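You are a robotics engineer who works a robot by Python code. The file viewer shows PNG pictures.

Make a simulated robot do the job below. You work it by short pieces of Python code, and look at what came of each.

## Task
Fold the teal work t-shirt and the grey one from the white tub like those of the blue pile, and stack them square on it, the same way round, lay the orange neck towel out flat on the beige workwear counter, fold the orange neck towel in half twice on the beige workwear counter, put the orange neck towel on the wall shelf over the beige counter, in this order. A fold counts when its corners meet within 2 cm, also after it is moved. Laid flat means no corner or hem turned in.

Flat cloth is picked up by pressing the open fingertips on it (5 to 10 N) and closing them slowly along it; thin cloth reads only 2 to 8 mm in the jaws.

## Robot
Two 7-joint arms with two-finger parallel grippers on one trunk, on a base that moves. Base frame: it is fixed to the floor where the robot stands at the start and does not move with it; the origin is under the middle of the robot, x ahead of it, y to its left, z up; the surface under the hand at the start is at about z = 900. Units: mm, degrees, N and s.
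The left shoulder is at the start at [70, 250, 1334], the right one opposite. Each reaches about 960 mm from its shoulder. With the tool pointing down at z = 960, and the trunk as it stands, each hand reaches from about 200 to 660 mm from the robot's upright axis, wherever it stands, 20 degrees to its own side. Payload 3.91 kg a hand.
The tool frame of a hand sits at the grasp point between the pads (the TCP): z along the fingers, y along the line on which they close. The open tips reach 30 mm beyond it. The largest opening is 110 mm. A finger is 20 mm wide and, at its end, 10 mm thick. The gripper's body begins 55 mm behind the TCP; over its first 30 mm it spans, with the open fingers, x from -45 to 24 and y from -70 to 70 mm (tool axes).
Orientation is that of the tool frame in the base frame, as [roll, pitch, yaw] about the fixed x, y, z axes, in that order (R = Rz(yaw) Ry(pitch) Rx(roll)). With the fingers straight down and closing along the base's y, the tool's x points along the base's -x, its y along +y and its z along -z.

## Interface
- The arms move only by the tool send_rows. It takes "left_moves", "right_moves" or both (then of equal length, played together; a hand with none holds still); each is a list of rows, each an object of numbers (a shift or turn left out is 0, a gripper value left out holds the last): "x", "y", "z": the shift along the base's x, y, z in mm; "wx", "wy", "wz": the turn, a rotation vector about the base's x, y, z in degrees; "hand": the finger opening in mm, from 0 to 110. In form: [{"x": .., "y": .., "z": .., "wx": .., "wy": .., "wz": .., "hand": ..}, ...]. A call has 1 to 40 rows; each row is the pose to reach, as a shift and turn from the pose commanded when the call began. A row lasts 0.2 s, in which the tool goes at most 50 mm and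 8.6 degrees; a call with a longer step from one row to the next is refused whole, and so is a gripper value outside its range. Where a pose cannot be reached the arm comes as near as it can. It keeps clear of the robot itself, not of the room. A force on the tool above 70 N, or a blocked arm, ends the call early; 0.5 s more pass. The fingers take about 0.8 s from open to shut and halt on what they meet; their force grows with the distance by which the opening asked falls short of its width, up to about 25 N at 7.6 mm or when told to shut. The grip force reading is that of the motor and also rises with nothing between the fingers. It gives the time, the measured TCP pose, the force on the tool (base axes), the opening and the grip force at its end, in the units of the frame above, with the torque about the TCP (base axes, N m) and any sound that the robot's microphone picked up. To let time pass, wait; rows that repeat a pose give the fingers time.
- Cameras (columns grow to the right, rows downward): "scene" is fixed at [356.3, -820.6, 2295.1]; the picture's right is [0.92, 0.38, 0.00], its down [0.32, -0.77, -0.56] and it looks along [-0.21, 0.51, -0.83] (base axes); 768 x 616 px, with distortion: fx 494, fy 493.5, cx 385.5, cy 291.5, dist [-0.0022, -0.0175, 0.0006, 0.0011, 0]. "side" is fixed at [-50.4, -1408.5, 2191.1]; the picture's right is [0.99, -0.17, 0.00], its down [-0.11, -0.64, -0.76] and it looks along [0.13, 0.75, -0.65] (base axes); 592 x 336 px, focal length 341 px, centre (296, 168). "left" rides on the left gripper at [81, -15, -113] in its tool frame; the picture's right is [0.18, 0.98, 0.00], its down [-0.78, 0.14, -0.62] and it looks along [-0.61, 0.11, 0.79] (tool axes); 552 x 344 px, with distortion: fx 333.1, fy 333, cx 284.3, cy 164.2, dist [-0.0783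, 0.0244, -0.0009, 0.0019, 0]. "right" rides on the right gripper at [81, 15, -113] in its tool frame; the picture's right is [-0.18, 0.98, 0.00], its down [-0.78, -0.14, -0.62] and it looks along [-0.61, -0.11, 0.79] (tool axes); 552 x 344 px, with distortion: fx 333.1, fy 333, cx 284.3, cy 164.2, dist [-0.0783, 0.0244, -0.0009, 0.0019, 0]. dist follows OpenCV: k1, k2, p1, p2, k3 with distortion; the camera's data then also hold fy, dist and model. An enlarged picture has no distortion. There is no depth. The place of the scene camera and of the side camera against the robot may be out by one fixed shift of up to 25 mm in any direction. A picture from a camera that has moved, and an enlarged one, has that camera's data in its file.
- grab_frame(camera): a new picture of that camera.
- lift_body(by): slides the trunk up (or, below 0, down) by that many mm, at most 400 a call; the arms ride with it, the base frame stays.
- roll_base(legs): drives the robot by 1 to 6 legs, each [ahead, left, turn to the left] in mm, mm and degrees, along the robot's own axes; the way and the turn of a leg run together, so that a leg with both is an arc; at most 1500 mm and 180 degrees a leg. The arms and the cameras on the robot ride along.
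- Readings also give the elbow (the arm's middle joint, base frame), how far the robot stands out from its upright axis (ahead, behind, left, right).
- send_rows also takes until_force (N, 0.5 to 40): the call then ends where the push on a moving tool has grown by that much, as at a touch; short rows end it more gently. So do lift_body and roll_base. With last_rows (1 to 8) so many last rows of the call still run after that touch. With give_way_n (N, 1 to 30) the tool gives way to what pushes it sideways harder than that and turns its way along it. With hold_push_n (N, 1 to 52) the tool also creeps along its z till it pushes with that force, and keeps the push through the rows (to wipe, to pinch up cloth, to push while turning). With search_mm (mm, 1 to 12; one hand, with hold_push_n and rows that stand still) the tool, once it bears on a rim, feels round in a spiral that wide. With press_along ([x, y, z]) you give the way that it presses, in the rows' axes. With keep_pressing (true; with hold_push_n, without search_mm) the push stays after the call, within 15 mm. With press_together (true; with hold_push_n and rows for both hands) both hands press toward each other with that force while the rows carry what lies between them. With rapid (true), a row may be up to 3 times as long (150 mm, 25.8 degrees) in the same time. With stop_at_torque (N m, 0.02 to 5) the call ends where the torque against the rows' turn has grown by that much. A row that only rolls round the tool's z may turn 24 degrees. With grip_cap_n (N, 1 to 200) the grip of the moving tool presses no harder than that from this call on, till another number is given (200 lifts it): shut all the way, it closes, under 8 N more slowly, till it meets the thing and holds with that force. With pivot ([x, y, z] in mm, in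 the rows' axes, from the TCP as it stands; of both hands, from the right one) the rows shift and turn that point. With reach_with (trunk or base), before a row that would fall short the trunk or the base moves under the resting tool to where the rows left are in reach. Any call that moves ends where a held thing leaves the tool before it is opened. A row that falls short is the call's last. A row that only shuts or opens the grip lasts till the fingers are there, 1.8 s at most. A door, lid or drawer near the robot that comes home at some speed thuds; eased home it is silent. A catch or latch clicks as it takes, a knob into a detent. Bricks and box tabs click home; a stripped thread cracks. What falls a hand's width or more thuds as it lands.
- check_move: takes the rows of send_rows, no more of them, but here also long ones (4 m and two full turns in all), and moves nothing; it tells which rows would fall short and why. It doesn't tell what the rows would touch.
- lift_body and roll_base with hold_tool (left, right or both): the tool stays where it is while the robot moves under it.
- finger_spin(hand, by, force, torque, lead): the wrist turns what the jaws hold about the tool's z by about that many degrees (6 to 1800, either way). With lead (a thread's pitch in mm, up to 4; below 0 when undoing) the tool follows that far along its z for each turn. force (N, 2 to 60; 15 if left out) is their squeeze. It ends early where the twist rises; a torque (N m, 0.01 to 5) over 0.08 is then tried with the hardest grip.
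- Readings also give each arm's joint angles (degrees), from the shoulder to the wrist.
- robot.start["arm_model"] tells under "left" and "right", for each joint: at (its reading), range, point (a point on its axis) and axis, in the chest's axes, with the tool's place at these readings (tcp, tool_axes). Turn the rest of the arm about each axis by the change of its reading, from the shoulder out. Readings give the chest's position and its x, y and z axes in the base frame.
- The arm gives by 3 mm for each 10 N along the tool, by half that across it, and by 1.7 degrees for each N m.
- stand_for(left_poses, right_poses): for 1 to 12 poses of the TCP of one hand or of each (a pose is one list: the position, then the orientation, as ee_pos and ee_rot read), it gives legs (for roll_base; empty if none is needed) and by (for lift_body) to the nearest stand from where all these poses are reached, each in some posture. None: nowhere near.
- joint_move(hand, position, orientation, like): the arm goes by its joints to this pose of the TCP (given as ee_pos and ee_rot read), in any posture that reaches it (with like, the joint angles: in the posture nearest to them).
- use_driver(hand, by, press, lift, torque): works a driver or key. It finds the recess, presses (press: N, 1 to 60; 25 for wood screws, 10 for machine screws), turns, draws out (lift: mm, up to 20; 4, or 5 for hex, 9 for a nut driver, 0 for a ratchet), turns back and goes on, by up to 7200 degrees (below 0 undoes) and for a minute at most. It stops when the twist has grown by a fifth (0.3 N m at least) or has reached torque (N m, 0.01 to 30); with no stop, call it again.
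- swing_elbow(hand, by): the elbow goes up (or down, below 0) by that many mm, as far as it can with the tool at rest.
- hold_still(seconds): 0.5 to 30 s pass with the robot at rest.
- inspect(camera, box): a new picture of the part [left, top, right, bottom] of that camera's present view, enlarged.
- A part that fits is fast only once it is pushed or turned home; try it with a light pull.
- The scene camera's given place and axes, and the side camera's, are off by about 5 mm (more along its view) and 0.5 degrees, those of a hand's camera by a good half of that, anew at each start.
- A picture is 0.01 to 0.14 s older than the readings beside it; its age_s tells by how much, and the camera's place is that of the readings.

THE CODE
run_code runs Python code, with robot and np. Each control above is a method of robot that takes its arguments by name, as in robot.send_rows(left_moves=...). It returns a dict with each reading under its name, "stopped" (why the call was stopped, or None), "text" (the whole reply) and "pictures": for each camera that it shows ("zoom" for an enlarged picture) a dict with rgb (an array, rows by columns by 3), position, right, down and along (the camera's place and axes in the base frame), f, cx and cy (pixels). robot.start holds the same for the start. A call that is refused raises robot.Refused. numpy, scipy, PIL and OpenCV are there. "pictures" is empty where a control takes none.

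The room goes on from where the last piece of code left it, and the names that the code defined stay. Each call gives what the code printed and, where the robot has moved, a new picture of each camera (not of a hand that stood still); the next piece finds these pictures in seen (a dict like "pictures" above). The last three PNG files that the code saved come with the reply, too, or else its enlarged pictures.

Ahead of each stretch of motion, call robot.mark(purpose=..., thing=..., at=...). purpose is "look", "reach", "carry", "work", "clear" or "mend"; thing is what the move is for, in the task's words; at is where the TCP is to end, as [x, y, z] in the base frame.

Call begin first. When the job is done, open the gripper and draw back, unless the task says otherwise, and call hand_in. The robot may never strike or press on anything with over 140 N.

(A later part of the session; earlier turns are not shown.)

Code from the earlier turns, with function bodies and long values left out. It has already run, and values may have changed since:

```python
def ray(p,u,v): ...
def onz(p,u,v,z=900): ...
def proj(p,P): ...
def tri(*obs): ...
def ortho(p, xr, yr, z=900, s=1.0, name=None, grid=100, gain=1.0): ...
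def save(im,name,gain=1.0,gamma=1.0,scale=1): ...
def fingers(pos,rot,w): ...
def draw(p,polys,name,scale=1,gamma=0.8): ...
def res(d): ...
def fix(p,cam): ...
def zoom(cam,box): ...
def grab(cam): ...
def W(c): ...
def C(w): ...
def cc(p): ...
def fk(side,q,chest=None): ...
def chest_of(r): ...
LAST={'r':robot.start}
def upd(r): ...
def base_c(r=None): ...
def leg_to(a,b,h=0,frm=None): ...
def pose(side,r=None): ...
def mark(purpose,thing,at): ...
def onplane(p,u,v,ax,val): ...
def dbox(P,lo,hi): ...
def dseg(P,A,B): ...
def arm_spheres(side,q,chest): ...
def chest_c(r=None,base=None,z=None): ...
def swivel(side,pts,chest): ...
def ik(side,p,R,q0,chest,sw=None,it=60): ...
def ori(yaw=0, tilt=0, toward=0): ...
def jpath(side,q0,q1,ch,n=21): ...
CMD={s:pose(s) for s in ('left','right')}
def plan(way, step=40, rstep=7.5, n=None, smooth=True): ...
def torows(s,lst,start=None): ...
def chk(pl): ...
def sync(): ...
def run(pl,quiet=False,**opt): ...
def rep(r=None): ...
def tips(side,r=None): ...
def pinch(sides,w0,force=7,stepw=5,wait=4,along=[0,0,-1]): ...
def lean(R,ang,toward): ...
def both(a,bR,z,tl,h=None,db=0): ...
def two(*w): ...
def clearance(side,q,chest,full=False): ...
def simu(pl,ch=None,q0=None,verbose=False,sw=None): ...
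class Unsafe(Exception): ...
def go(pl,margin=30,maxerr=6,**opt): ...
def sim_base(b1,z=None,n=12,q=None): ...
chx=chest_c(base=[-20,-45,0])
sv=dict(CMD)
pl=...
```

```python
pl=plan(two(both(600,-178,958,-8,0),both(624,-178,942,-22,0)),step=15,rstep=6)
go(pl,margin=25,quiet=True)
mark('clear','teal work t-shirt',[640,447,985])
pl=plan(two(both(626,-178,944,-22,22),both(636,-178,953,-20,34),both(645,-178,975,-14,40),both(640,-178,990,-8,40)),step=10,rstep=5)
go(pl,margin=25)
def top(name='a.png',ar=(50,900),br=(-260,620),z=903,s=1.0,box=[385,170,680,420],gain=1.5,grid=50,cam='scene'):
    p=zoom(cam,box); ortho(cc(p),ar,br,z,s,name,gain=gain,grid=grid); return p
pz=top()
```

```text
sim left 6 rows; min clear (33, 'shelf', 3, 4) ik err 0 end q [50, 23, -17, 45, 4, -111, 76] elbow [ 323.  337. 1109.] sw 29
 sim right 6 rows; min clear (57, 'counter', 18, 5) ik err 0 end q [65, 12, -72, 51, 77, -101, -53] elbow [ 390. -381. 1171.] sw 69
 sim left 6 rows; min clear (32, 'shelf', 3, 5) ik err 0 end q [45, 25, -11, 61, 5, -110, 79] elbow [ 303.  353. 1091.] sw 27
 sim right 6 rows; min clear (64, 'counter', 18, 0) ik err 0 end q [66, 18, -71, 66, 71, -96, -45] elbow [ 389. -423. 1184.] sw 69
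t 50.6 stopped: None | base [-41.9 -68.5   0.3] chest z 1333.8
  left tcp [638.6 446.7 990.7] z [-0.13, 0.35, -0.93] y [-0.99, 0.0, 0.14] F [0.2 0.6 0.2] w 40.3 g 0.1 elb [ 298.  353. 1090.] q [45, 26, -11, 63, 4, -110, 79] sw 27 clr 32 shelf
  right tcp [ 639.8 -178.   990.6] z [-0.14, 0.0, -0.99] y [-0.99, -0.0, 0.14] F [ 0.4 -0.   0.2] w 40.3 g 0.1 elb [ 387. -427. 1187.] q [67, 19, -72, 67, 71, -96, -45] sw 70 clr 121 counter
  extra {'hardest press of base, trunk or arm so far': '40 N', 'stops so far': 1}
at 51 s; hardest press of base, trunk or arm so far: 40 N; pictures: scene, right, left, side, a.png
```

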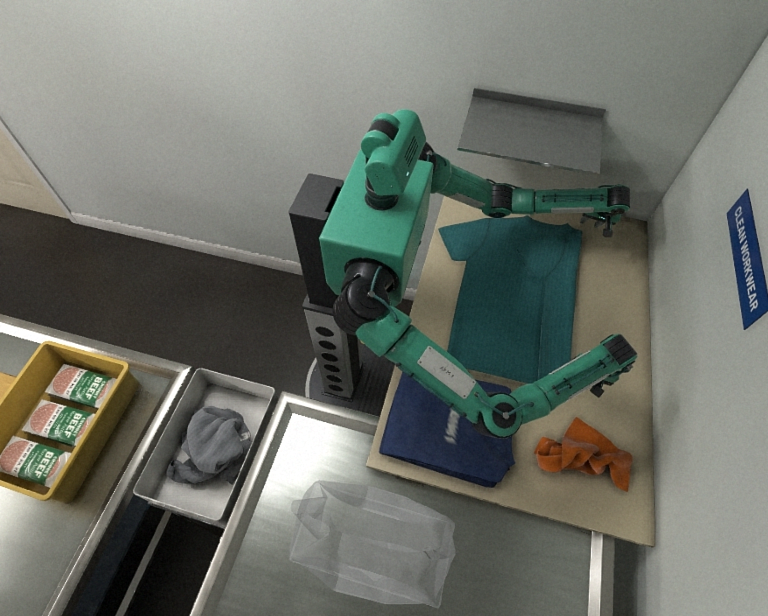

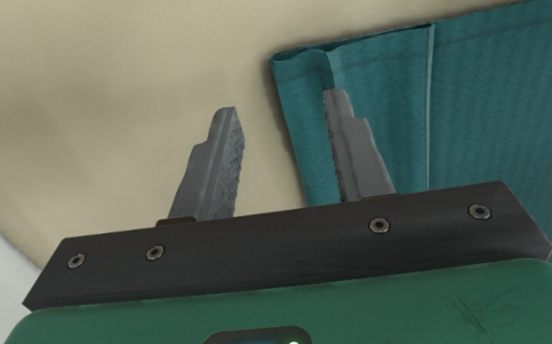

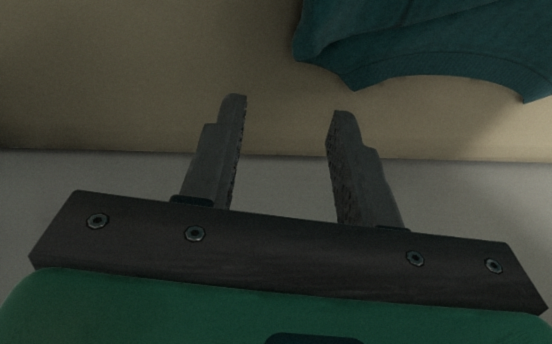

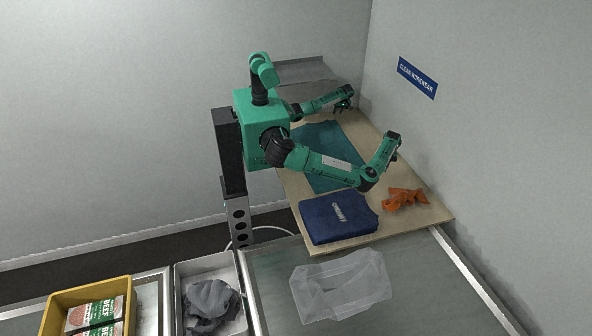

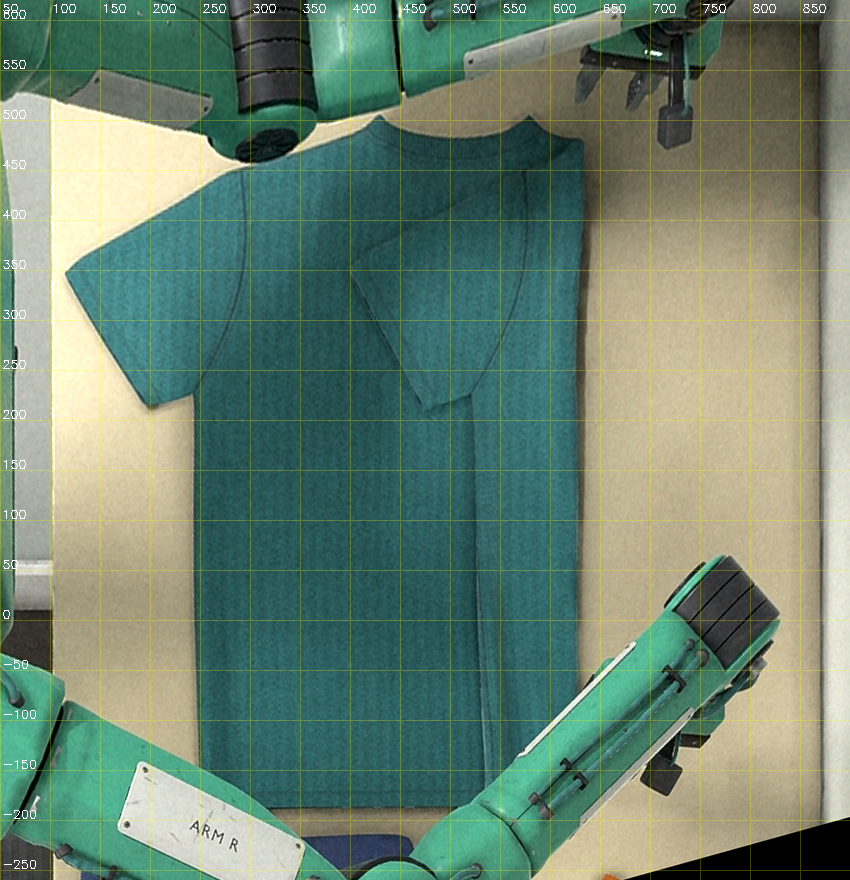

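```python
def trial(way_list,base,z,q0=None,start=None,sw=None,**kw):
    sv=dict(CMD); chx=chest_c(base=base,z=z); q={s:np.array((q0 or {}).get(s,LAST['r'][s+'_joint angles'])) for s in ('left','right')}
    for s in CMD: CMD[s]=fk(s,q[s],chx)[:2]
    try:
        for way in way_list:
            pl=plan(way,**kw); o=simu(pl,chx,q,sw=sw)
            for s in pl: q[s]=o[s]; CMD[s]=pl[s][-1][:2]
    finally: CMD.update(sv)
    return q
V90=ori(90)
w1={'left':[([350,350,975],V90,32),([150,337,950],V90,32)],'right':[([400,-172,975],V90,32),([275,-170,950],V90,32)]}
w2={'left':[([215,337,1010],lean(V90,5,0),0),([357,337,1045],lean(V90,-5,0),0),([490,337,1000],lean(V90,-15,0),0),([552,337,945],lean(V90,-22,0),0)],
    'right':[([300,-170,968],lean(V90,5,0),0),([357,-170,988],lean(V90,-5,0),0),([405,-170,972],lean(V90,-20,0),0),([430,-170,945],lean(V90,-30,0),0)]}
for a0,z in ((-150,1334),(-180,1334),(-130,1334),(-150,1390)):
    print(a0,z); trial([w1,w2],[a0,-70,0],z)
```

```text
-150 1334
 sim left 11 rows; min clear (38, 'shelf', 14, 1) ik err 9 end q [-26, 40, 14, 134, 44, -106, 109] elbow [-194.  443. 1054.] sw 55
 sim right 11 rows; min clear (75, 'pile', 17, 10) ik err 0 end q [51, 34, -78, 118, 57, -94, -11] elbow [ 187. -530. 1124.] sw 69
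 sim left 12 rows; min clear (-23, 'shelf', 14, 5) ik err 0 end q [63, 23, -47, 31, 51, -106, 91] elbow [ 257.  325. 1175.] sw 54
 sim right 12 rows; min clear (49, 'pile', 18, 11) ik err 0 end q [61, 18, -73, 67, 84, -106, -41] elbow [ 258. -424. 1149.] sw 69
-180 1334
 sim left 10 rows; min clear (39, 'shelf', 14, 1) ik err 8 end q [-19, 39, 11, 130, 43, -109, 108] elbow [-192.  433. 1034.] sw 49
 sim right 10 rows; min clear (75, 'pile', 17, 9) ik err 0 end q [53, 33, -77, 113, 58, -93, -15] elbow [ 165. -524. 1129.] sw 70
 sim left 12 rows; min clear (-23, 'shelf', 14, 5) ik err 13 end q [69, 17, -48, 16, 48, -101, 85] elbow [ 253.  286. 1206.] sw 52
 sim right 12 rows; min clear (49, 'pile', 18, 11) ik err 0 end q [63, 14, -73, 59, 83, -106, -46] elbow [ 239. -401. 1159.] sw 69
-130 1334
 sim left 11 rows; min clear (38, 'strut', 14, 0) ik err 8 end q [-31, 41, 16, 136, 44, -103, 110] elbow [-196.  447. 1068.] sw 58
 sim right 11 rows; min clear (75, 'pile', 17, 10) ik err 0 end q [50, 35, -79, 121, 56, -95, -9] elbow [ 201. -533. 1120.] sw 69
 sim left 12 rows; min clear (-23, 'shelf', 14, 5) ik err 0 end q [59, 27, -46, 42, 53, -108, 95] elbow [ 255.  351. 1157.] sw 54
 sim right 12 rows; min clear (49, 'pile', 18, 11) ik err 0 end q [59, 20, -73, 72, 84, -106, -38] elbow [ 271. -437. 1144.] sw 69
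-150 1390
 sim left 11 rows; min clear (-3, 'shelf', 14, 0) ik err 3 end q [-23, 22, 17, 128, 27, -108, 91] elbow [-207.  333. 1042.] sw 36
 sim right 11 rows; min clear (75, 'pile', 17, 10) ik err 0 end q [47, 34, -81, 113, 52, -89, -14] elbow [ 173. -526. 1160.] sw 69
 sim left 12 rows; min clear (-23, 'shelf', 14, 5) ik err 0 end q [65, 15, -39, 12, 40, -96, 82] elbow [ 277.  274. 1238.] sw 44
 sim right 12 rows; min clear (49, 'pile', 18, 11) ik err 0 end q [58, 16, -75, 61, 81, -101, -46] elbow [ 252. -408. 1186.] sw 69
at 51 s; hardest press of base, trunk or arm so far: 40 N; pictures: none, as the robot has not moved
```

```python
def foldway(tb,peak):
    L=ori(90,tb,90); db=-30*np.sin(np.radians(tb))
    w1={'left':[([350,350+db,972],L,32),([150,337+db,950],L,32)],'right':[([400,-172,975],V90,32),([275,-170,950],V90,32)]}
    w2={'left':[([215,337+db,930+(peak-930)*0.7],lean(L,8,0),0),([357,337+db,peak],lean(L,0,0),0),([490,337+db,930+(peak-930)*0.65],lean(L,-10,0),0),([550,337+db,945],lean(L,-18,0),0)],
    'right':[([300,-170,968],lean(V90,5,0),0),([357,-170,988],lean(V90,-5,0),0),([405,-170,972],lean(V90,-20,0),0),([430,-170,945],lean(V90,-30,0),0)]}
    return [w1,w2]
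for tb,a0,z,b0 in ((20,-160,1334,-70),(20,-160,1360,-85),(25,-170,1334,-85),(25,-150,1370,-85)):
    print(tb,a0,z); trial(foldway(tb,1030),[a0,b0,0],z)
```

```text
20 -160 1334
 sim left 10 rows; min clear (12, 'lwall', 7, 9) ik err 17 end q [-12, 58, -17, 136, 33, -107, 133] elbow [-117.  518. 1121.] sw 71
 sim right 10 rows; min clear (75, 'pile', 17, 9) ik err 0 end q [52, 34, -78, 116, 57, -94, -12] elbow [ 180. -528. 1125.] sw 69
 sim left 12 rows; min clear (11, 'shelf', 5, 10) ik err 0 end q [62, 23, -57, 41, 42, -105, 98] elbow [ 244.  324. 1168.] sw 62
 sim right 12 rows; min clear (49, 'pile', 18, 11) ik err 0 end q [61, 17, -73, 64, 83, -106, -43] elbow [ 252. -417. 1152.] sw 69
20 -160 1360
 sim left 10 rows; min clear (25, 'shelf', 14, 0) ik err 10 end q [-20, 44, -5, 132, 21, -109, 117] elbow [-170.  444. 1083.] sw 57
 sim right 10 rows; min clear (75, 'pile', 17, 9) ik err 0 end q [50, 32, -80, 113, 55, -92, -12] elbow [ 180. -528. 1139.] sw 69
 sim left 12 rows; min clear (13, 'shelf', 5, 10) ik err 0 end q [60, 21, -50, 36, 34, -102, 94] elbow [ 242.  295. 1179.] sw 56
 sim right 12 rows; min clear (49, 'pile', 18, 11) ik err 0 end q [60, 14, -74, 61, 82, -104, -44] elbow [ 251. -413. 1169.] sw 68
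25 -170 1334
 sim left 10 rows; min clear (17, 'lwall', 7, 9) ik err 16 end q [-6, 62, -25, 134, 32, -109, 136] elbow [-104.  513. 1135.] sw 75
 sim right 10 rows; min clear (75, 'pile', 17, 9) ik err 0 end q [52, 32, -78, 114, 58, -94, -12] elbow [ 179. -528. 1124.] sw 69
 sim left 12 rows; min clear (13, 'shelf', 5, 10) ik err 0 end q [64, 22, -62, 36, 40, -102, 96] elbow [ 243.  297. 1177.] sw 66
 sim right 12 rows; min clear (49, 'pile', 18, 11) ik err 0 end q [62, 14, -73, 61, 83, -106, -44] elbow [ 248. -412. 1155.] sw 68
25 -150 1370
 sim left 11 rows; min clear (18, 'shelf', 14, 0) ik err 11 end q [-19, 47, -11, 132, 17, -110, 122] elbow [-154.  454. 1103.] sw 60
 sim right 11 rows; min clear (75, 'pile', 17, 10) ik err 0 end q [49, 32, -81, 114, 53, -91, -12] elbow [ 185. -529. 1143.] sw 68
 sim left 12 rows; min clear (3, 'shelf', 5, 10) ik err 1 end q [58, 22, -55, 40, 34, -102, 97] elbow [ 244.  302. 1181.] sw 60
 sim right 12 rows; min clear (49, 'pile', 18, 11) ik err 0 end q [59, 15, -74, 62, 82, -103, -44] elbow [ 257. -418. 1172.] sw 68
at 51 s; hardest press of base, trunk or arm so far: 40 N; pictures: none, as the robot has not moved
```

```python
L=ori(90,18,90); db=-9
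def trial2(a0,a1,b0,z=1334):
    w1={'left':[([230,360,965],L,32),([150,337+db,950],L,32)],'right':[([300,-172,975],V90,32),([275,-170,950],V90,32)]}
    w2={'left':[([175,337+db,975],lean(L,6,0),0),([235,337+db,1020],lean(L,8,0),0)],'right':[([288,-170,962],V90,0),([335,-170,985],V90,0)]}
    q=trial([w1,w2],[a0,b0,0],z)
    for t in np.linspace(0,1,6): print('   roll',clearance('left',q['left'],chest_c(base=[a0+(a1-a0)*t,b0,0],z=z)))
    q['right']=ik('right',np.array([335,-170,985.]),V90,q['right'],chest_c(base=[a1,b0,0],z=z))[0]
    w3={'left':[([520,337+db,985],lean(L,-10,0),0),([550,337+db,945],lean(L,-22,0),0)],'right':[([400,-170,975],lean(V90,-18,0),0),([430,-170,945],lean(V90,-30,0),0)]}
    trial([w3],[a1,b0,0],z,q0=q)
trial2(-370,-130,-70)
sim_base([-370,-70,0])
```

```text
sim left 6 rows; min clear (48, 'shelf', 14, 0) ik err 10 end q [19, 37, -21, 105, 25, -114, 110] elbow [-177.  415. 1035.] sw 45
 sim right 6 rows; min clear (75, 'pile', 17, 5) ik err 0 end q [62, 22, -74, 77, 64, -88, -38] elbow [  34. -451. 1160.] sw 70
 sim left 3 rows; min clear (35, 'shelf', 14, 2) ik err 0 end q [32, 34, -22, 98, 23, -113, 107] elbow [-108.  400. 1061.] sw 41
 sim right 3 rows; min clear (85, 'pile', 17, 0) ik err 0 end q [67, 17, -73, 65, 66, -89, -45] elbow [  59. -417. 1188.] sw 70
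   roll (35.39699515086133, 'shelf', 14)
   roll (35.39699515086133, 'shelf', 14)
   roll (35.39699515086133, 'shelf', 14)
   roll (35.39699515086133, 'shelf', 14)
   roll (35.39699515086133, 'shelf', 14)
   roll (35.39699515086133, 'shelf', 14)
 sim left 5 rows; min clear (27, 'shelf', 4, 3) ik err 1 end q [56, 24, -46, 48, 35, -112, 96] elbow [ 254.  333. 1139.] sw 53
 sim right 5 rows; min clear (49, 'pile', 18, 4) ik err 0 end q [59, 20, -73, 72, 84, -105, -38] elbow [ 271. -438. 1145.] sw 69
 sim base {'left': (33, 'strut', 14, np.float64(0.36)), 'right': (103, 'pile', 18, np.float64(1.0))}
at 51 s; hardest press of base, trunk or arm so far: 40 N; pictures: none, as the robot has not moved
```

```python
def trial2(a0,a1,b0,z,sw0,tb):
    L=ori(90,tb,90); db=-30*np.sin(np.radians(tb))
    p,R=pose('left'); q0={'left':ik('left',p,R,LAST['r']['left_joint angles'],chest_c(),sw0)[0]}
    print(q0['left'].round())
    for s in ('left','right'):
        qq=q0.get(s,LAST['r'][s+'_joint angles']); pp,RR=fk(s,qq,chest_c(base=[a0,b0,0]))[:2]
        q0[s]=ik(s,pp,RR,qq,chest_c(base=[a0,b0,0],z=z))[0]
    w1={'left':[([230,360,965],L,32),([150,337+db,950],L,32)],'right':[([300,-172,975],V90,32),([275,-170,950],V90,32)]}
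    w2={'left':[([175,337+db,975],lean(L,6,0),0),([235,337+db,1020],lean(L,8,0),0)],'right':[([288,-170,962],V90,0),([335,-170,985],V90,0)]}
    q=trial([w1,w2],[a0,b0,0],z,q0=q0)
    print('   roll',min(clearance('left',q['left'],chest_c(base=[a0+(a1-a0)*t,b0,0],z=z)) for t in np.linspace(0,1,6)))
    q['right']=ik('right',np.array([335,-170,985.]),V90,q['right'],chest_c(base=[a1,b0,0],z=z))[0]
    w3={'left':[([520,337+db,985],lean(L,-10,0),0),([550,337+db,945],lean(L,-22,0),0)],'right':[([400,-170,975],lean(V90,-18,0),0),([430,-170,945],lean(V90,-30,0),0)]}
    trial([w3],[a1,b0,0],z,q0=q)
trial2(-340,-110,-70,1400,5,20)
trial2(-340,-110,-70,1385,15,20)
```

```text
[  45.   15.    8.   61.  -18. -109.   67.]
 sim left 6 rows; min clear (50, 'shelf', 14, 0) ik err 0 end q [8, 4, 9, 104, -18, -108, 74] elbow [-196.  210. 1008.] sw 3
 sim right 6 rows; min clear (75, 'pile', 17, 5) ik err 0 end q [56, 23, -77, 78, 60, -83, -36] elbow [  45. -455. 1195.] sw 71
 sim left 3 rows; min clear (42, 'shelf', 14, 2) ik err 0 end q [20, 4, 8, 99, -18, -108, 75] elbow [-118.  213. 1032.] sw 1
 sim right 3 rows; min clear (85, 'pile', 17, 0) ik err 0 end q [61, 18, -75, 67, 63, -84, -43] elbow [  70. -426. 1220.] sw 71
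   roll (42.116097411960325, 'shelf', 14)
 sim left 5 rows; min clear (47, 'shelf', 14, 0) ik err 0 end q [44, 6, 3, 46, -22, -109, 76] elbow [ 249.  220. 1127.] sw 2
 sim right 5 rows; min clear (49, 'pile', 18, 4) ik err 0 end q [55, 19, -76, 70, 81, -100, -41] elbow [ 276. -434. 1184.] sw 70
[  45.   20.   -1.   61.   -7. -110.   72.]
 sim left 6 rows; min clear (50, 'shelf', 14, 0) ik err 0 end q [8, 12, 2, 105, -9, -112, 83] elbow [-198.  267. 1001.] sw 14
 sim right 6 rows; min clear (75, 'pile', 17, 5) ik err 0 end q [57, 23, -76, 80, 61, -84, -36] elbow [  47. -459. 1186.] sw 71
 sim left 3 rows; min clear (42, 'shelf', 14, 2) ik err 0 end q [20, 12, 1, 101, -9, -112, 83] elbow [-118.  266. 1025.] sw 12
 sim right 3 rows; min clear (85, 'pile', 17, 0) ik err 0 end q [62, 19, -75, 69, 64, -86, -43] elbow [  72. -429. 1211.] sw 70
   roll (42.11653800674533, 'shelf', 14)
 sim left 5 rows; min clear (47, 'shelf', 14, 0) ik err 5 end q [44, 7, 0, 49, -18, -111, 76] elbow [ 248.  230. 1112.] sw 6
 sim right 5 rows; min clear (49, 'pile', 18, 4) ik err 0 end q [56, 20, -76, 72, 82, -101, -39] elbow [ 278. -438. 1174.] sw 70
at 51 s; hardest press of base, trunk or arm so far: 40 N; pictures: none, as the robot has not moved
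```

```python
mark('reach','teal work t-shirt',[150,327,935])
r=upd(robot.swing_elbow(hand='left',by=-20)); sync(); rep(r)
assert sim_base([-340,-70,0],n=25)>28
r=upd(robot.roll_base(legs=[leg_to(-340,-70,0)])); sync()
r=upd(robot.lift_body(by=66,hold_tool='both')); sync(); rep(r)
L20=ori(90,20,90)
pl=plan({'left':[([230,360,965],L20,32),([150,327,952],L20,32)],'right':[([300,-172,975],V90,32),([275,-170,952],V90,32)]},step=30)
go(pl)
def handmap(side,name,rad=90,z=905,s=3,gain=1.6,c=None):
    p=grab(side); t=tips(side) if c is None else c
    ortho(cc(p),(int(t[0]-1.3*rad),int(t[0]+1.3*rad)),(int(t[1]-rad),int(t[1]+rad)),z,s,name,gain=gain,grid=20); print(side,'tips',tips(side)); return p
hl=handmap('left','a.png');hr=handmap('right','b.png',gain=1.2); pz=top('c.png')
```

```text
t 51.6 stopped: None | base [-41.9 -68.5   0.3] chest z 1333.5
  left tcp [639.8 446.5 990.9] z [-0.13, 0.35, -0.93] y [-0.99, 0.0, 0.14] F [0.1 0.5 0.1] w 40.3 g 0.0 elb [ 308.  308. 1075.] q [44, 18, 2, 62, -11, -110, 70] sw 11 clr 52 shelf
  right tcp [ 639.8 -177.7  989.8] z [-0.14, 0.0, -0.99] y [-0.99, -0.0, 0.14] F [-0.2  0.   0. ] w 40.3 g 0.1 elb [ 387. -427. 1187.] q [66, 19, -72, 67, 71, -96, -45] sw 69 clr 120 counter
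  extra {'hardest press of base, trunk or arm so far': '40 N', 'stops so far': 1}
 sim base {'left': (33, 'strut', 14, np.float64(0.42)), 'right': (102, 'pile', 18, np.float64(1.0))}
t 55.9 stopped: None | base [-333.5  -72.1    0.3] chest z 1396.9
  left tcp [343.3 446.9 989.1] z [-0.13, 0.35, -0.93] y [-0.99, 0.0, 0.14] F [0.1 0.3 0.1] w 40.3 g 0.0 elb [   3.  301. 1127.] q [42, 17, 2, 56, -11, -102, 72] sw 11 clr 43 shelf
  right tcp [ 344.8 -178.   988.3] z [-0.14, 0.0, -0.99] y [-0.99, -0.0, 0.14] F [-0.  -0.3 -0.1] w 40.3 g 0.1 elb [  85. -415. 1225.] q [63, 17, -74, 62, 69, -90, -48] sw 70 clr 102 pile
  extra {'hardest press of base, trunk or arm so far': '40 N', 'stops so far': 1}
 sim left 8 rows; min clear (50, 'shelf', 14, 0) ik err 0 end q [7, 9, 4, 105, -12, -110, 80] elbow [-199.  247. 1007.] sw 10
 sim right 8 rows; min clear (77, 'pile', 18, 7) ik err 0 end q [56, 24, -77, 81, 60, -84, -35] elbow [  51. -461. 1193.] sw 71
t 58.5 stopped: None | base [-333.5  -72.1    0.3] chest z 1400.0
  left tcp [149.5 326.1 953.8] z [0.0, 0.34, -0.94] y [-1.0, 0.0, -0.0] F [-0.   0.6  0.2] w 32.6 g 0.1 elb [-204.  242. 1009.] q [6, 8, 5, 106, -13, -110, 80] sw 9 clr 88 counter
  right tcp [ 273.7 -169.8  954.7] z [0.0, 0.0, -1.0] y [-1.0, -0.0, -0.0] F [-0.  -0.1 -0.2] w 32.2 g 0.1 elb [  47. -463. 1194.] q [56, 24, -76, 82, 59, -84, -35] sw 70 clr 81 pile
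  extra {'hardest press of base, trunk or arm so far': '40 N', 'stops so far': 1}
left tips [149.6 336.3 925.6]
right tips [ 273.8 -169.7  924.7]
at 59 s; hardest press of base, trunk or arm so far: 40 N; pictures: scene, right, left, side, a.png, b.png, c.png
```

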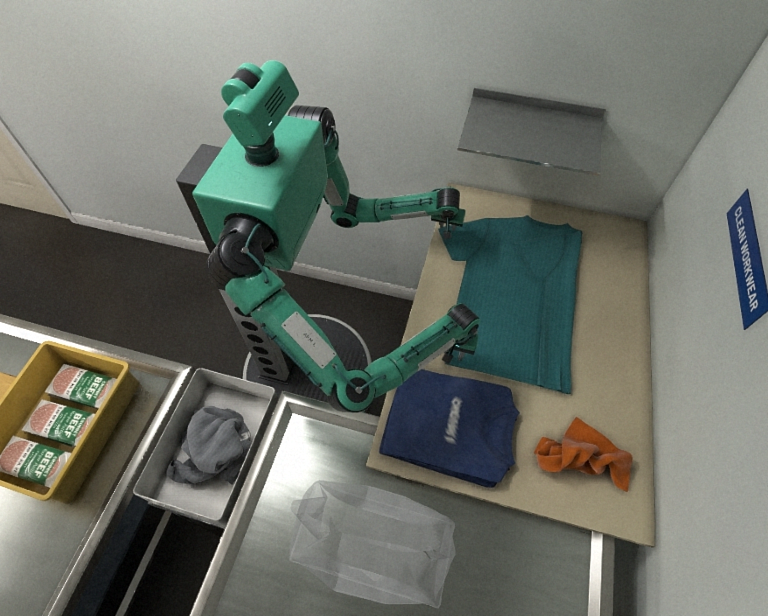

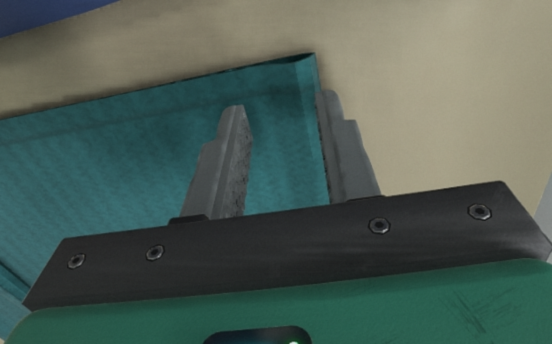

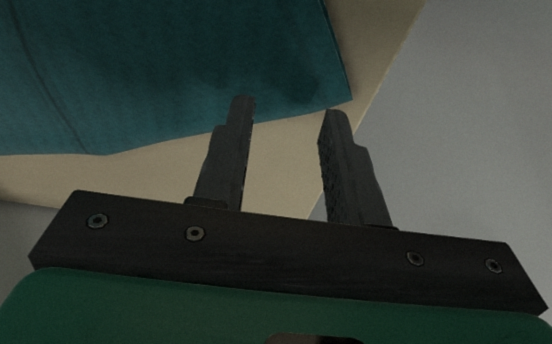

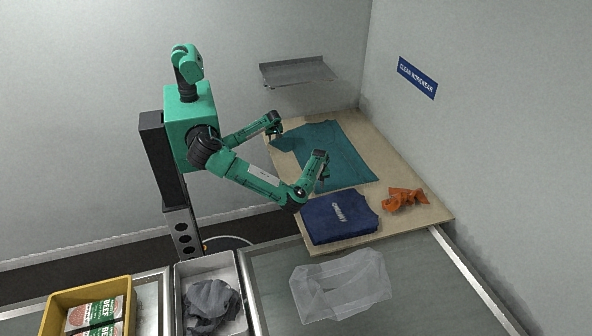

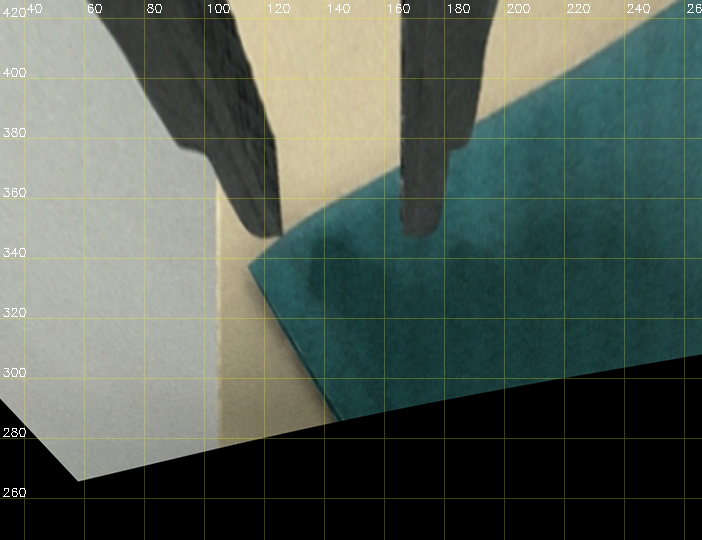

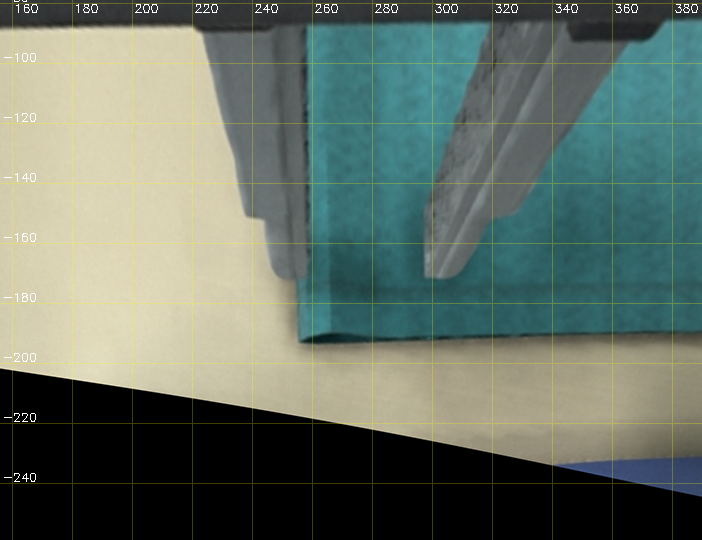

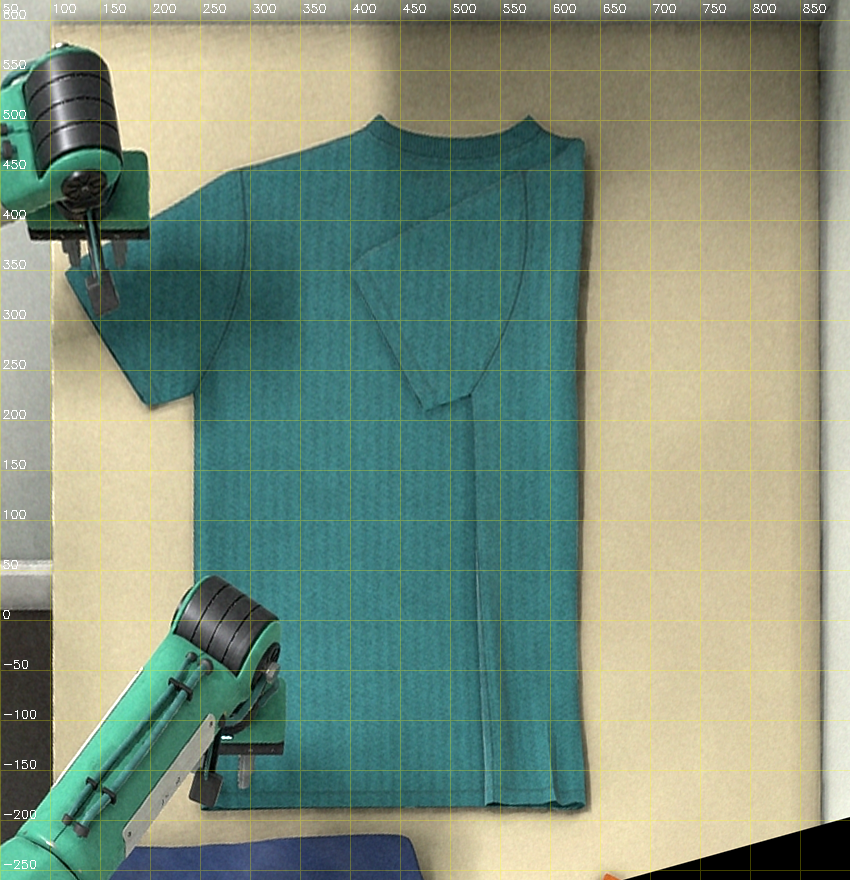

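```python
pl=plan({'left':[([151,329,936.5],L20,32)],'right':[([279,-175,937],V90,32)]},step=7)
go(pl,quiet=True)
r=pinch(['left','right'],32,wait=3,stepw=6)
a_=zoom('left',[150,30,430,205]); b_=zoom('right',[150,30,430,205]); save(np.hstack([np.clip(a_['rgb']*1.5,0,255),b_['rgb']]),'a.png',1.1,0.75); pz=top('c.png')
```

```text
sim left 3 rows; min clear (70, 'counter', 17, 2) ik err 0 end q [6, 8, 5, 103, -13, -107, 80] elbow [-203.  242. 1009.] sw 9
 sim right 3 rows; min clear (61, 'pile', 17, 2) ik err 0 end q [55, 23, -76, 78, 59, -82, -37] elbow [  47. -457. 1189.] sw 71
t 63.7 stopped: None | base [-333.5  -72.1    0.3] chest z 1399.1
  left tcp [150.7 328.5 930.9] z [-0.0, 0.35, -0.94] y [-1.0, -0.01, -0.0] F [0.  1.1 6.4] w 1.9 g 18.8 elb [-208.  243. 1008.] q [6, 8, 4, 103, -13, -107, 81] sw 10 clr 65 counter
  right tcp [ 279.9 -175.3  934.3] z [0.01, 0.0, -1.0] y [-1.0, 0.01, -0.01] F [-0.9 -0.9  9.4] w 2.6 g 18.0 elb [  45. -459. 1187.] q [55, 24, -76, 79, 58, -82, -36] sw 71 clr 61 pile
  extra {'left_mean force': [-0.25, 0.52, 5.7], 'right_mean force': [0.32, -0.01, 6.24], 'hardest press of base, trunk or arm so far': '40 N', 'stops so far': 1}
at 64 s; hardest press of base, trunk or arm so far: 40 N; pictures: scene, right, left, side, a.png, c.png
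```

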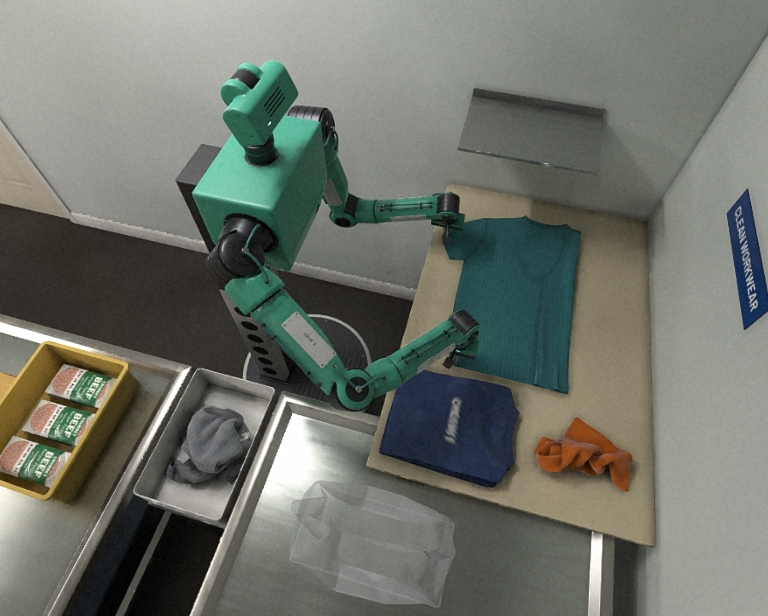

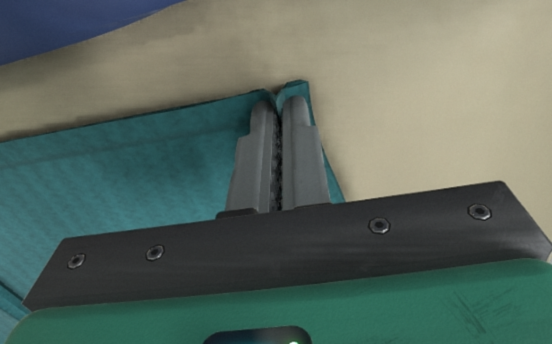

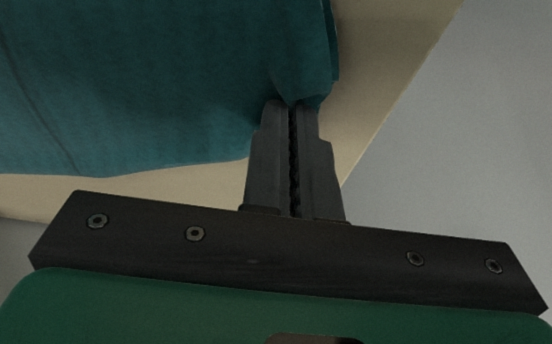

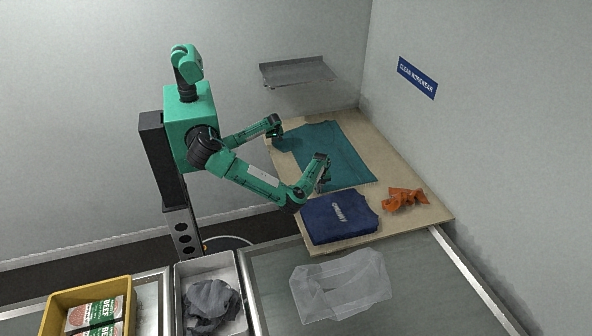

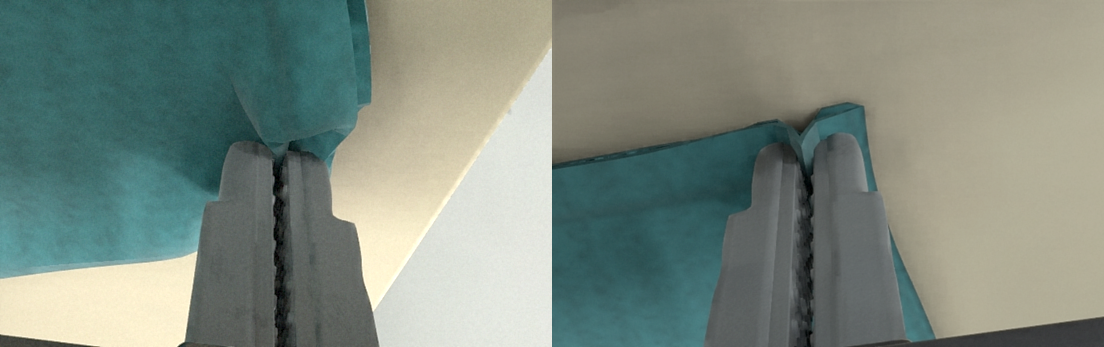

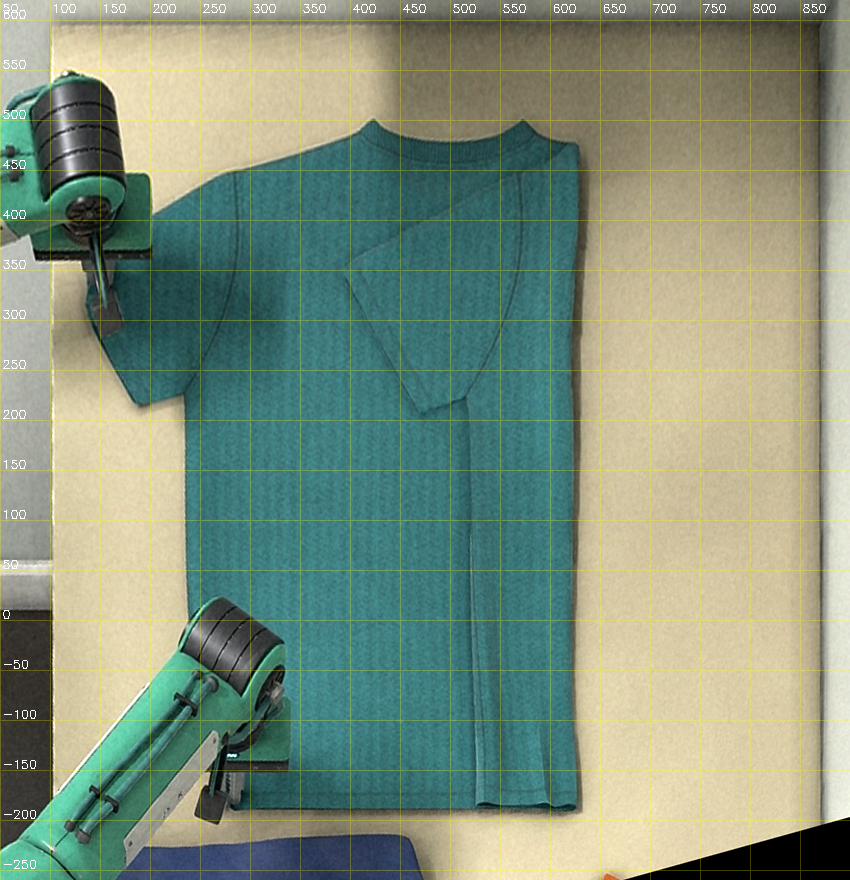

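```python
mark('work','teal work t-shirt',[546,329,945])
pl=plan({'left':[([172,329,975],lean(L20,6,0),0),([235,329,1020],lean(L20,8,0),0)],'right':[([290,-175,960],V90,0),([332,-175,982],V90,0)]},step=20)
go(pl)
```

```text
sim left 7 rows; min clear (41, 'shelf', 14, 6) ik err 0 end q [19, 9, 4, 100, -12, -109, 80] elbow [-121.  247. 1032.] sw 8
 sim right 7 rows; min clear (68, 'pile', 17, 0) ik err 0 end q [60, 20, -74, 70, 62, -85, -42] elbow [  71. -435. 1215.] sw 70
t 66.3 stopped: None | base [-333.5  -72.1    0.3] chest z 1399.3
  left tcp [ 236.6  329.7 1016.5] z [0.13, 0.34, -0.93] y [-0.99, 0.0, -0.13] F [-0.1  0.2  0.1] w 1.9 g 18.7 elb [-124.  246. 1031.] q [18, 9, 4, 101, -12, -109, 80] sw 8 clr 39 shelf
  right tcp [ 331.6 -175.2  978.3] z [-0.0, -0.0, -1.0] y [-1.0, -0.0, 0.0] F [0.  0.1 0. ] w 2.2 g 17.3 elb [  69. -438. 1212.] q [60, 20, -74, 71, 62, -85, -42] sw 70 clr 99 pile
  extra {'hardest press of base, trunk or arm so far': '40 N', 'stops so far': 1}
at 67 s; hardest press of base, trunk or arm so far: 40 N; pictures: scene, right, left, side
```

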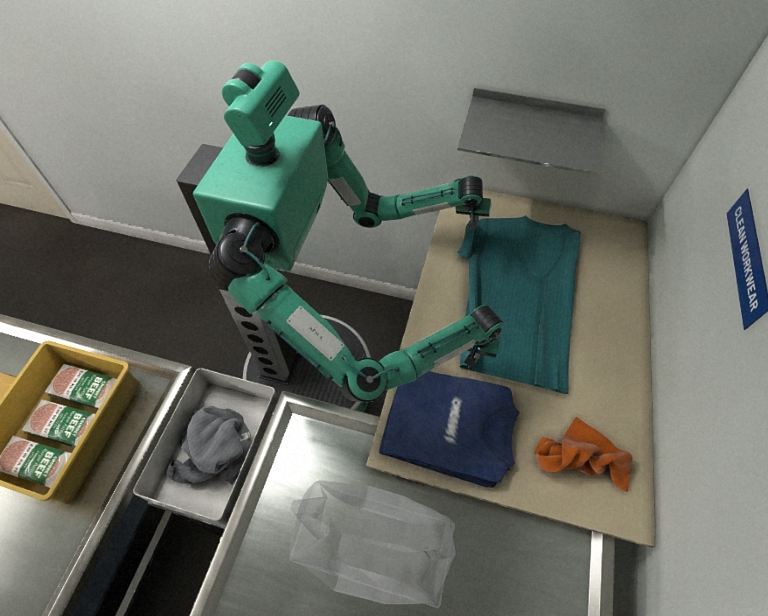

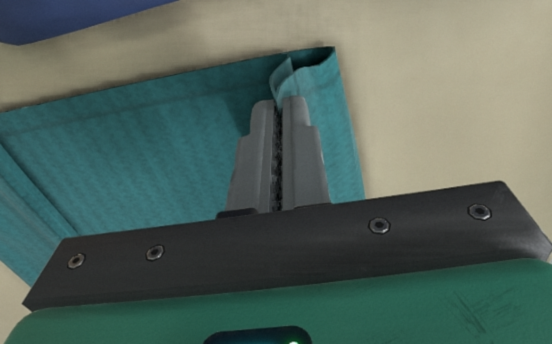

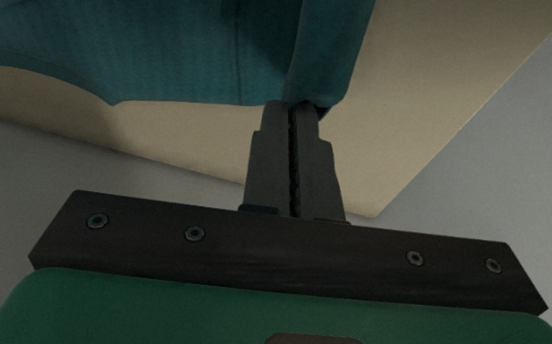

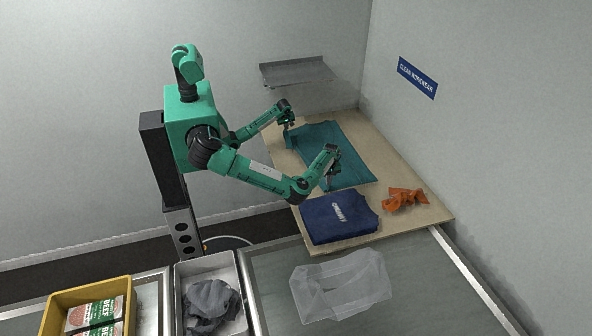

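```python
assert min(clearance('left',LAST['r']['left_joint angles'],chest_c(base=[a,-72,0]))[0] for a in np.linspace(-333,-120,10))>30
r=upd(robot.roll_base(legs=[leg_to(-120,-72,0)],hold_tool='right')); sync(); rep(r)
pl=plan({'left':[([515,329,988],lean(L20,-10,0),0),([546,329,950],lean(L20,-22,0),0)],'right':[([392,-175,972],lean(V90,-18,0),0),([422,-175,946],lean(V90,-30,0),0)]},step=18,rstep=5)
go(pl); pz=top('c.png')
```

```text
t 71.3 stopped: None | base [-121.6  -67.6    0.2] chest z 1399.9
  left tcp [ 453.5  327.5 1016.3] z [0.13, 0.33, -0.93] y [-0.99, 0.01, -0.13] F [ 0.2  0.3 -0.1] w 1.9 g 19.1 elb [  93.  245. 1032.] q [18, 9, 4, 101, -12, -109, 80] sw 8 clr 41 shelf
  right tcp [ 334.  -174.8  977.1] z [-0.01, -0.01, -1.0] y [-1.0, -0.01, 0.01] F [-0.  -0.1  0.2] w 2.2 g 18.2 elb [ 211. -524. 1177.] q [49, 34, -78, 111, 55, -91, -17] sw 69 clr 98 pile
  extra {'hardest press of base, trunk or arm so far': '40 N', 'stops so far': 1}
 sim left 7 rows; min clear (45, 'shelf', 14, 0) ik err 0 end q [45, 8, -3, 46, -15, -110, 78] elbow [ 244.  237. 1132.] sw 8
 sim right 7 rows; min clear (46, 'pile', 18, 6) ik err 0 end q [54, 20, -74, 71, 80, -101, -41] elbow [ 264. -437. 1180.] sw 68
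t 73.7 stopped: None | base [-121.7  -67.7    0.2] chest z 1399.9
  left tcp [544.7 328.9 950.8] z [-0.35, 0.34, -0.87] y [-0.93, -0.0, 0.37] F [-0.  -0.1  0.3] w 1.9 g 19.2 elb [ 237.  236. 1128.] q [44, 8, -2, 48, -16, -111, 78] sw 8 clr 67 counter
  right tcp [ 420.7 -174.6  946.8] z [-0.5, -0.0, -0.87] y [-0.87, 0.0, 0.5] F [ 0.2 -0.   0. ] w 2.2 g 18.1 elb [ 260. -439. 1178.] q [54, 20, -74, 72, 79, -101, -40] sw 68 clr 48 pile
  extra {'hardest press of base, trunk or arm so far': '40 N', 'stops so far': 1}
at 74 s; hardest press of base, trunk or arm so far: 40 N; pictures: scene, right, left, side, c.png
```

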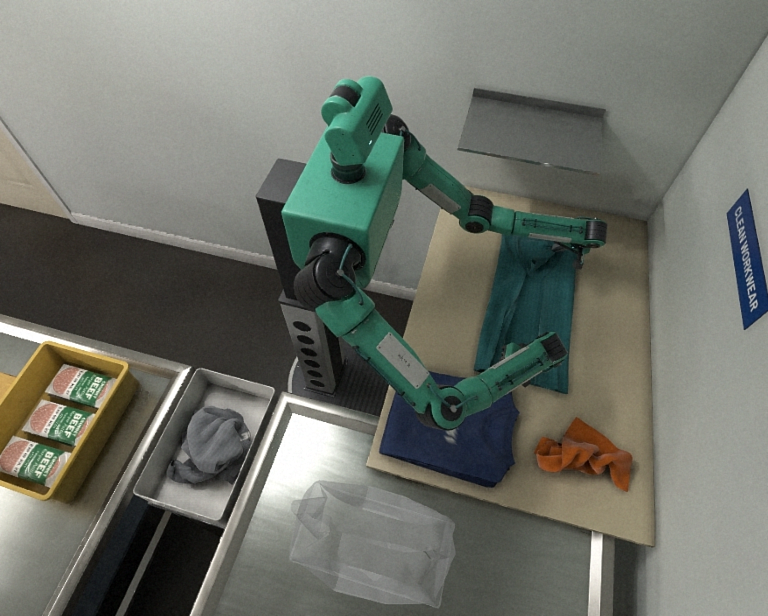

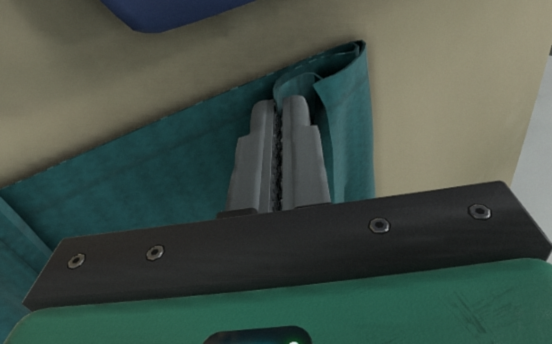

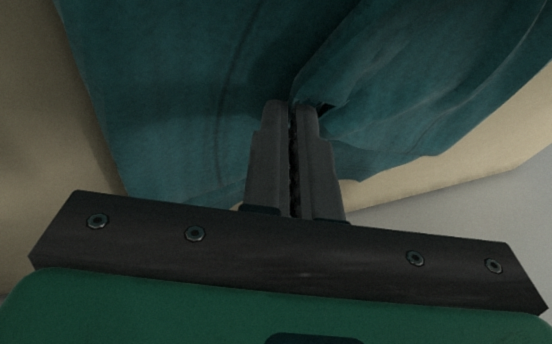

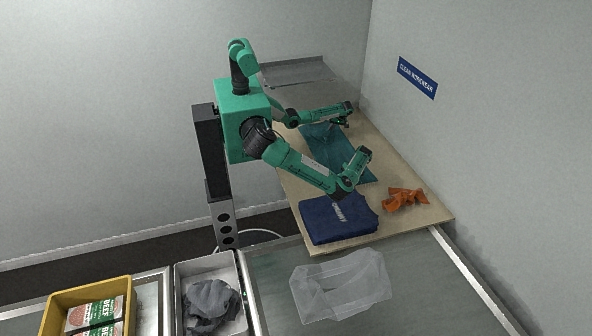

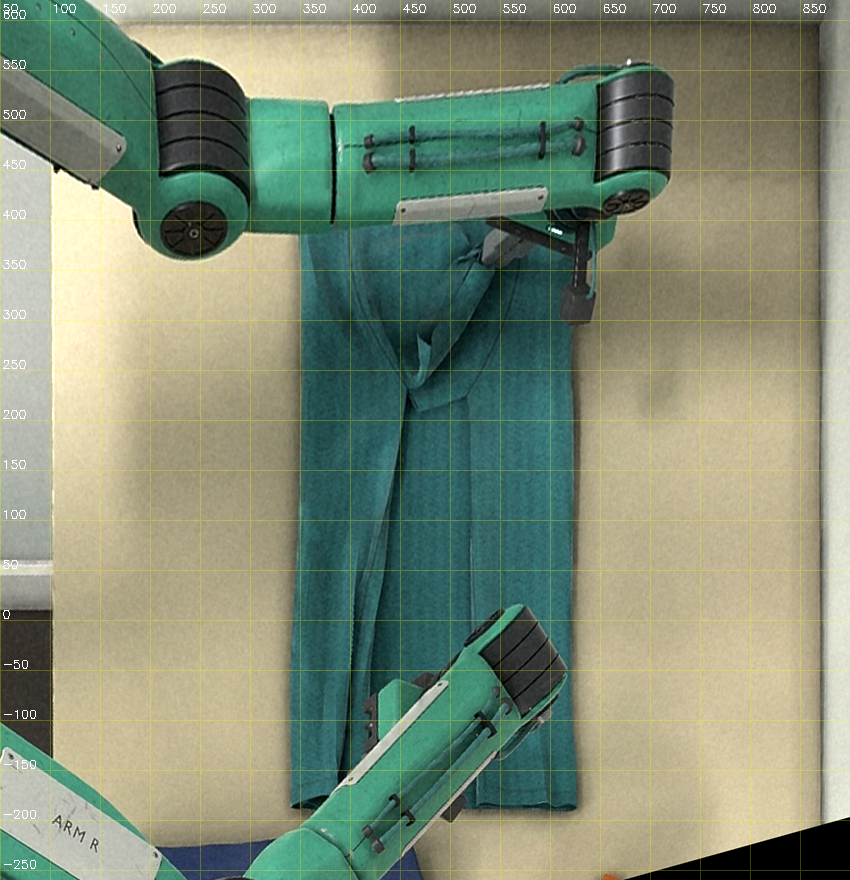

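```python
LB=lean(L20,-28,0); RB=lean(V90,-40,0)
pl=plan({'left':[([556,329,947],LB,0)],'right':[([442,-175,943],RB,0)]},step=10,rstep=5); go(pl,quiet=True)
mark('clear','teal work t-shirt',[575,329,990])
pl=plan({'left':[([558,329,949],LB,20),([568,329,958],LB,30),([575,329,990],lean(L20,-15,0),36)],'right':[([444,-175,945],RB,20),([456,-175,955],RB,30),([475,-175,990],lean(V90,-20,0),36)]},step=10,rstep=6)
go(pl); pz=top('c.png')
```

```text
sim left 3 rows; min clear (54, 'counter', 18, 2) ik err 0 end q [52, 7, -3, 30, -17, -108, 78] elbow [ 277.  231. 1172.] sw 7
 sim right 3 rows; min clear (36, 'counter', 18, 2) ik err 0 end q [56, 14, -74, 55, 84, -108, -49] elbow [ 280. -393. 1183.] sw 68
 sim left 6 rows; min clear (60, 'counter', 18, 0) ik err 0 end q [46, 8, -2, 50, -16, -109, 79] elbow [ 252.  236. 1141.] sw 7
 sim right 6 rows; min clear (42, 'counter', 18, 0) ik err 0 end q [59, 20, -73, 72, 76, -99, -41] elbow [ 282. -438. 1207.] sw 69
t 78.0 stopped: None | base [-121.8  -67.7    0.2] chest z 1400.4
  left tcp [573.7 329.1 990.7] z [-0.25, 0.34, -0.91] y [-0.96, -0.0, 0.26] F [0.1 0.6 0.3] w 35.9 g 0.1 elb [ 248.  236. 1139.] q [46, 8, -1, 51, -16, -110, 78] sw 7 clr 69 shelf
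  right tcp [ 474.  -174.7  990.8] z [-0.35, 0.0, -0.94] y [-0.94, -0.0, 0.35] F [-0.3  0.3 -0.2] w 36.3 g 0.1 elb [ 279. -442. 1209.] q [59, 21, -73, 73, 76, -99, -41] sw 69 clr 100 pile
  extra {'hardest press of base, trunk or arm so far': '40 N', 'stops so far': 1}
at 78 s; hardest press of base, trunk or arm so far: 40 N; pictures: scene, right, left, side, c.png
```

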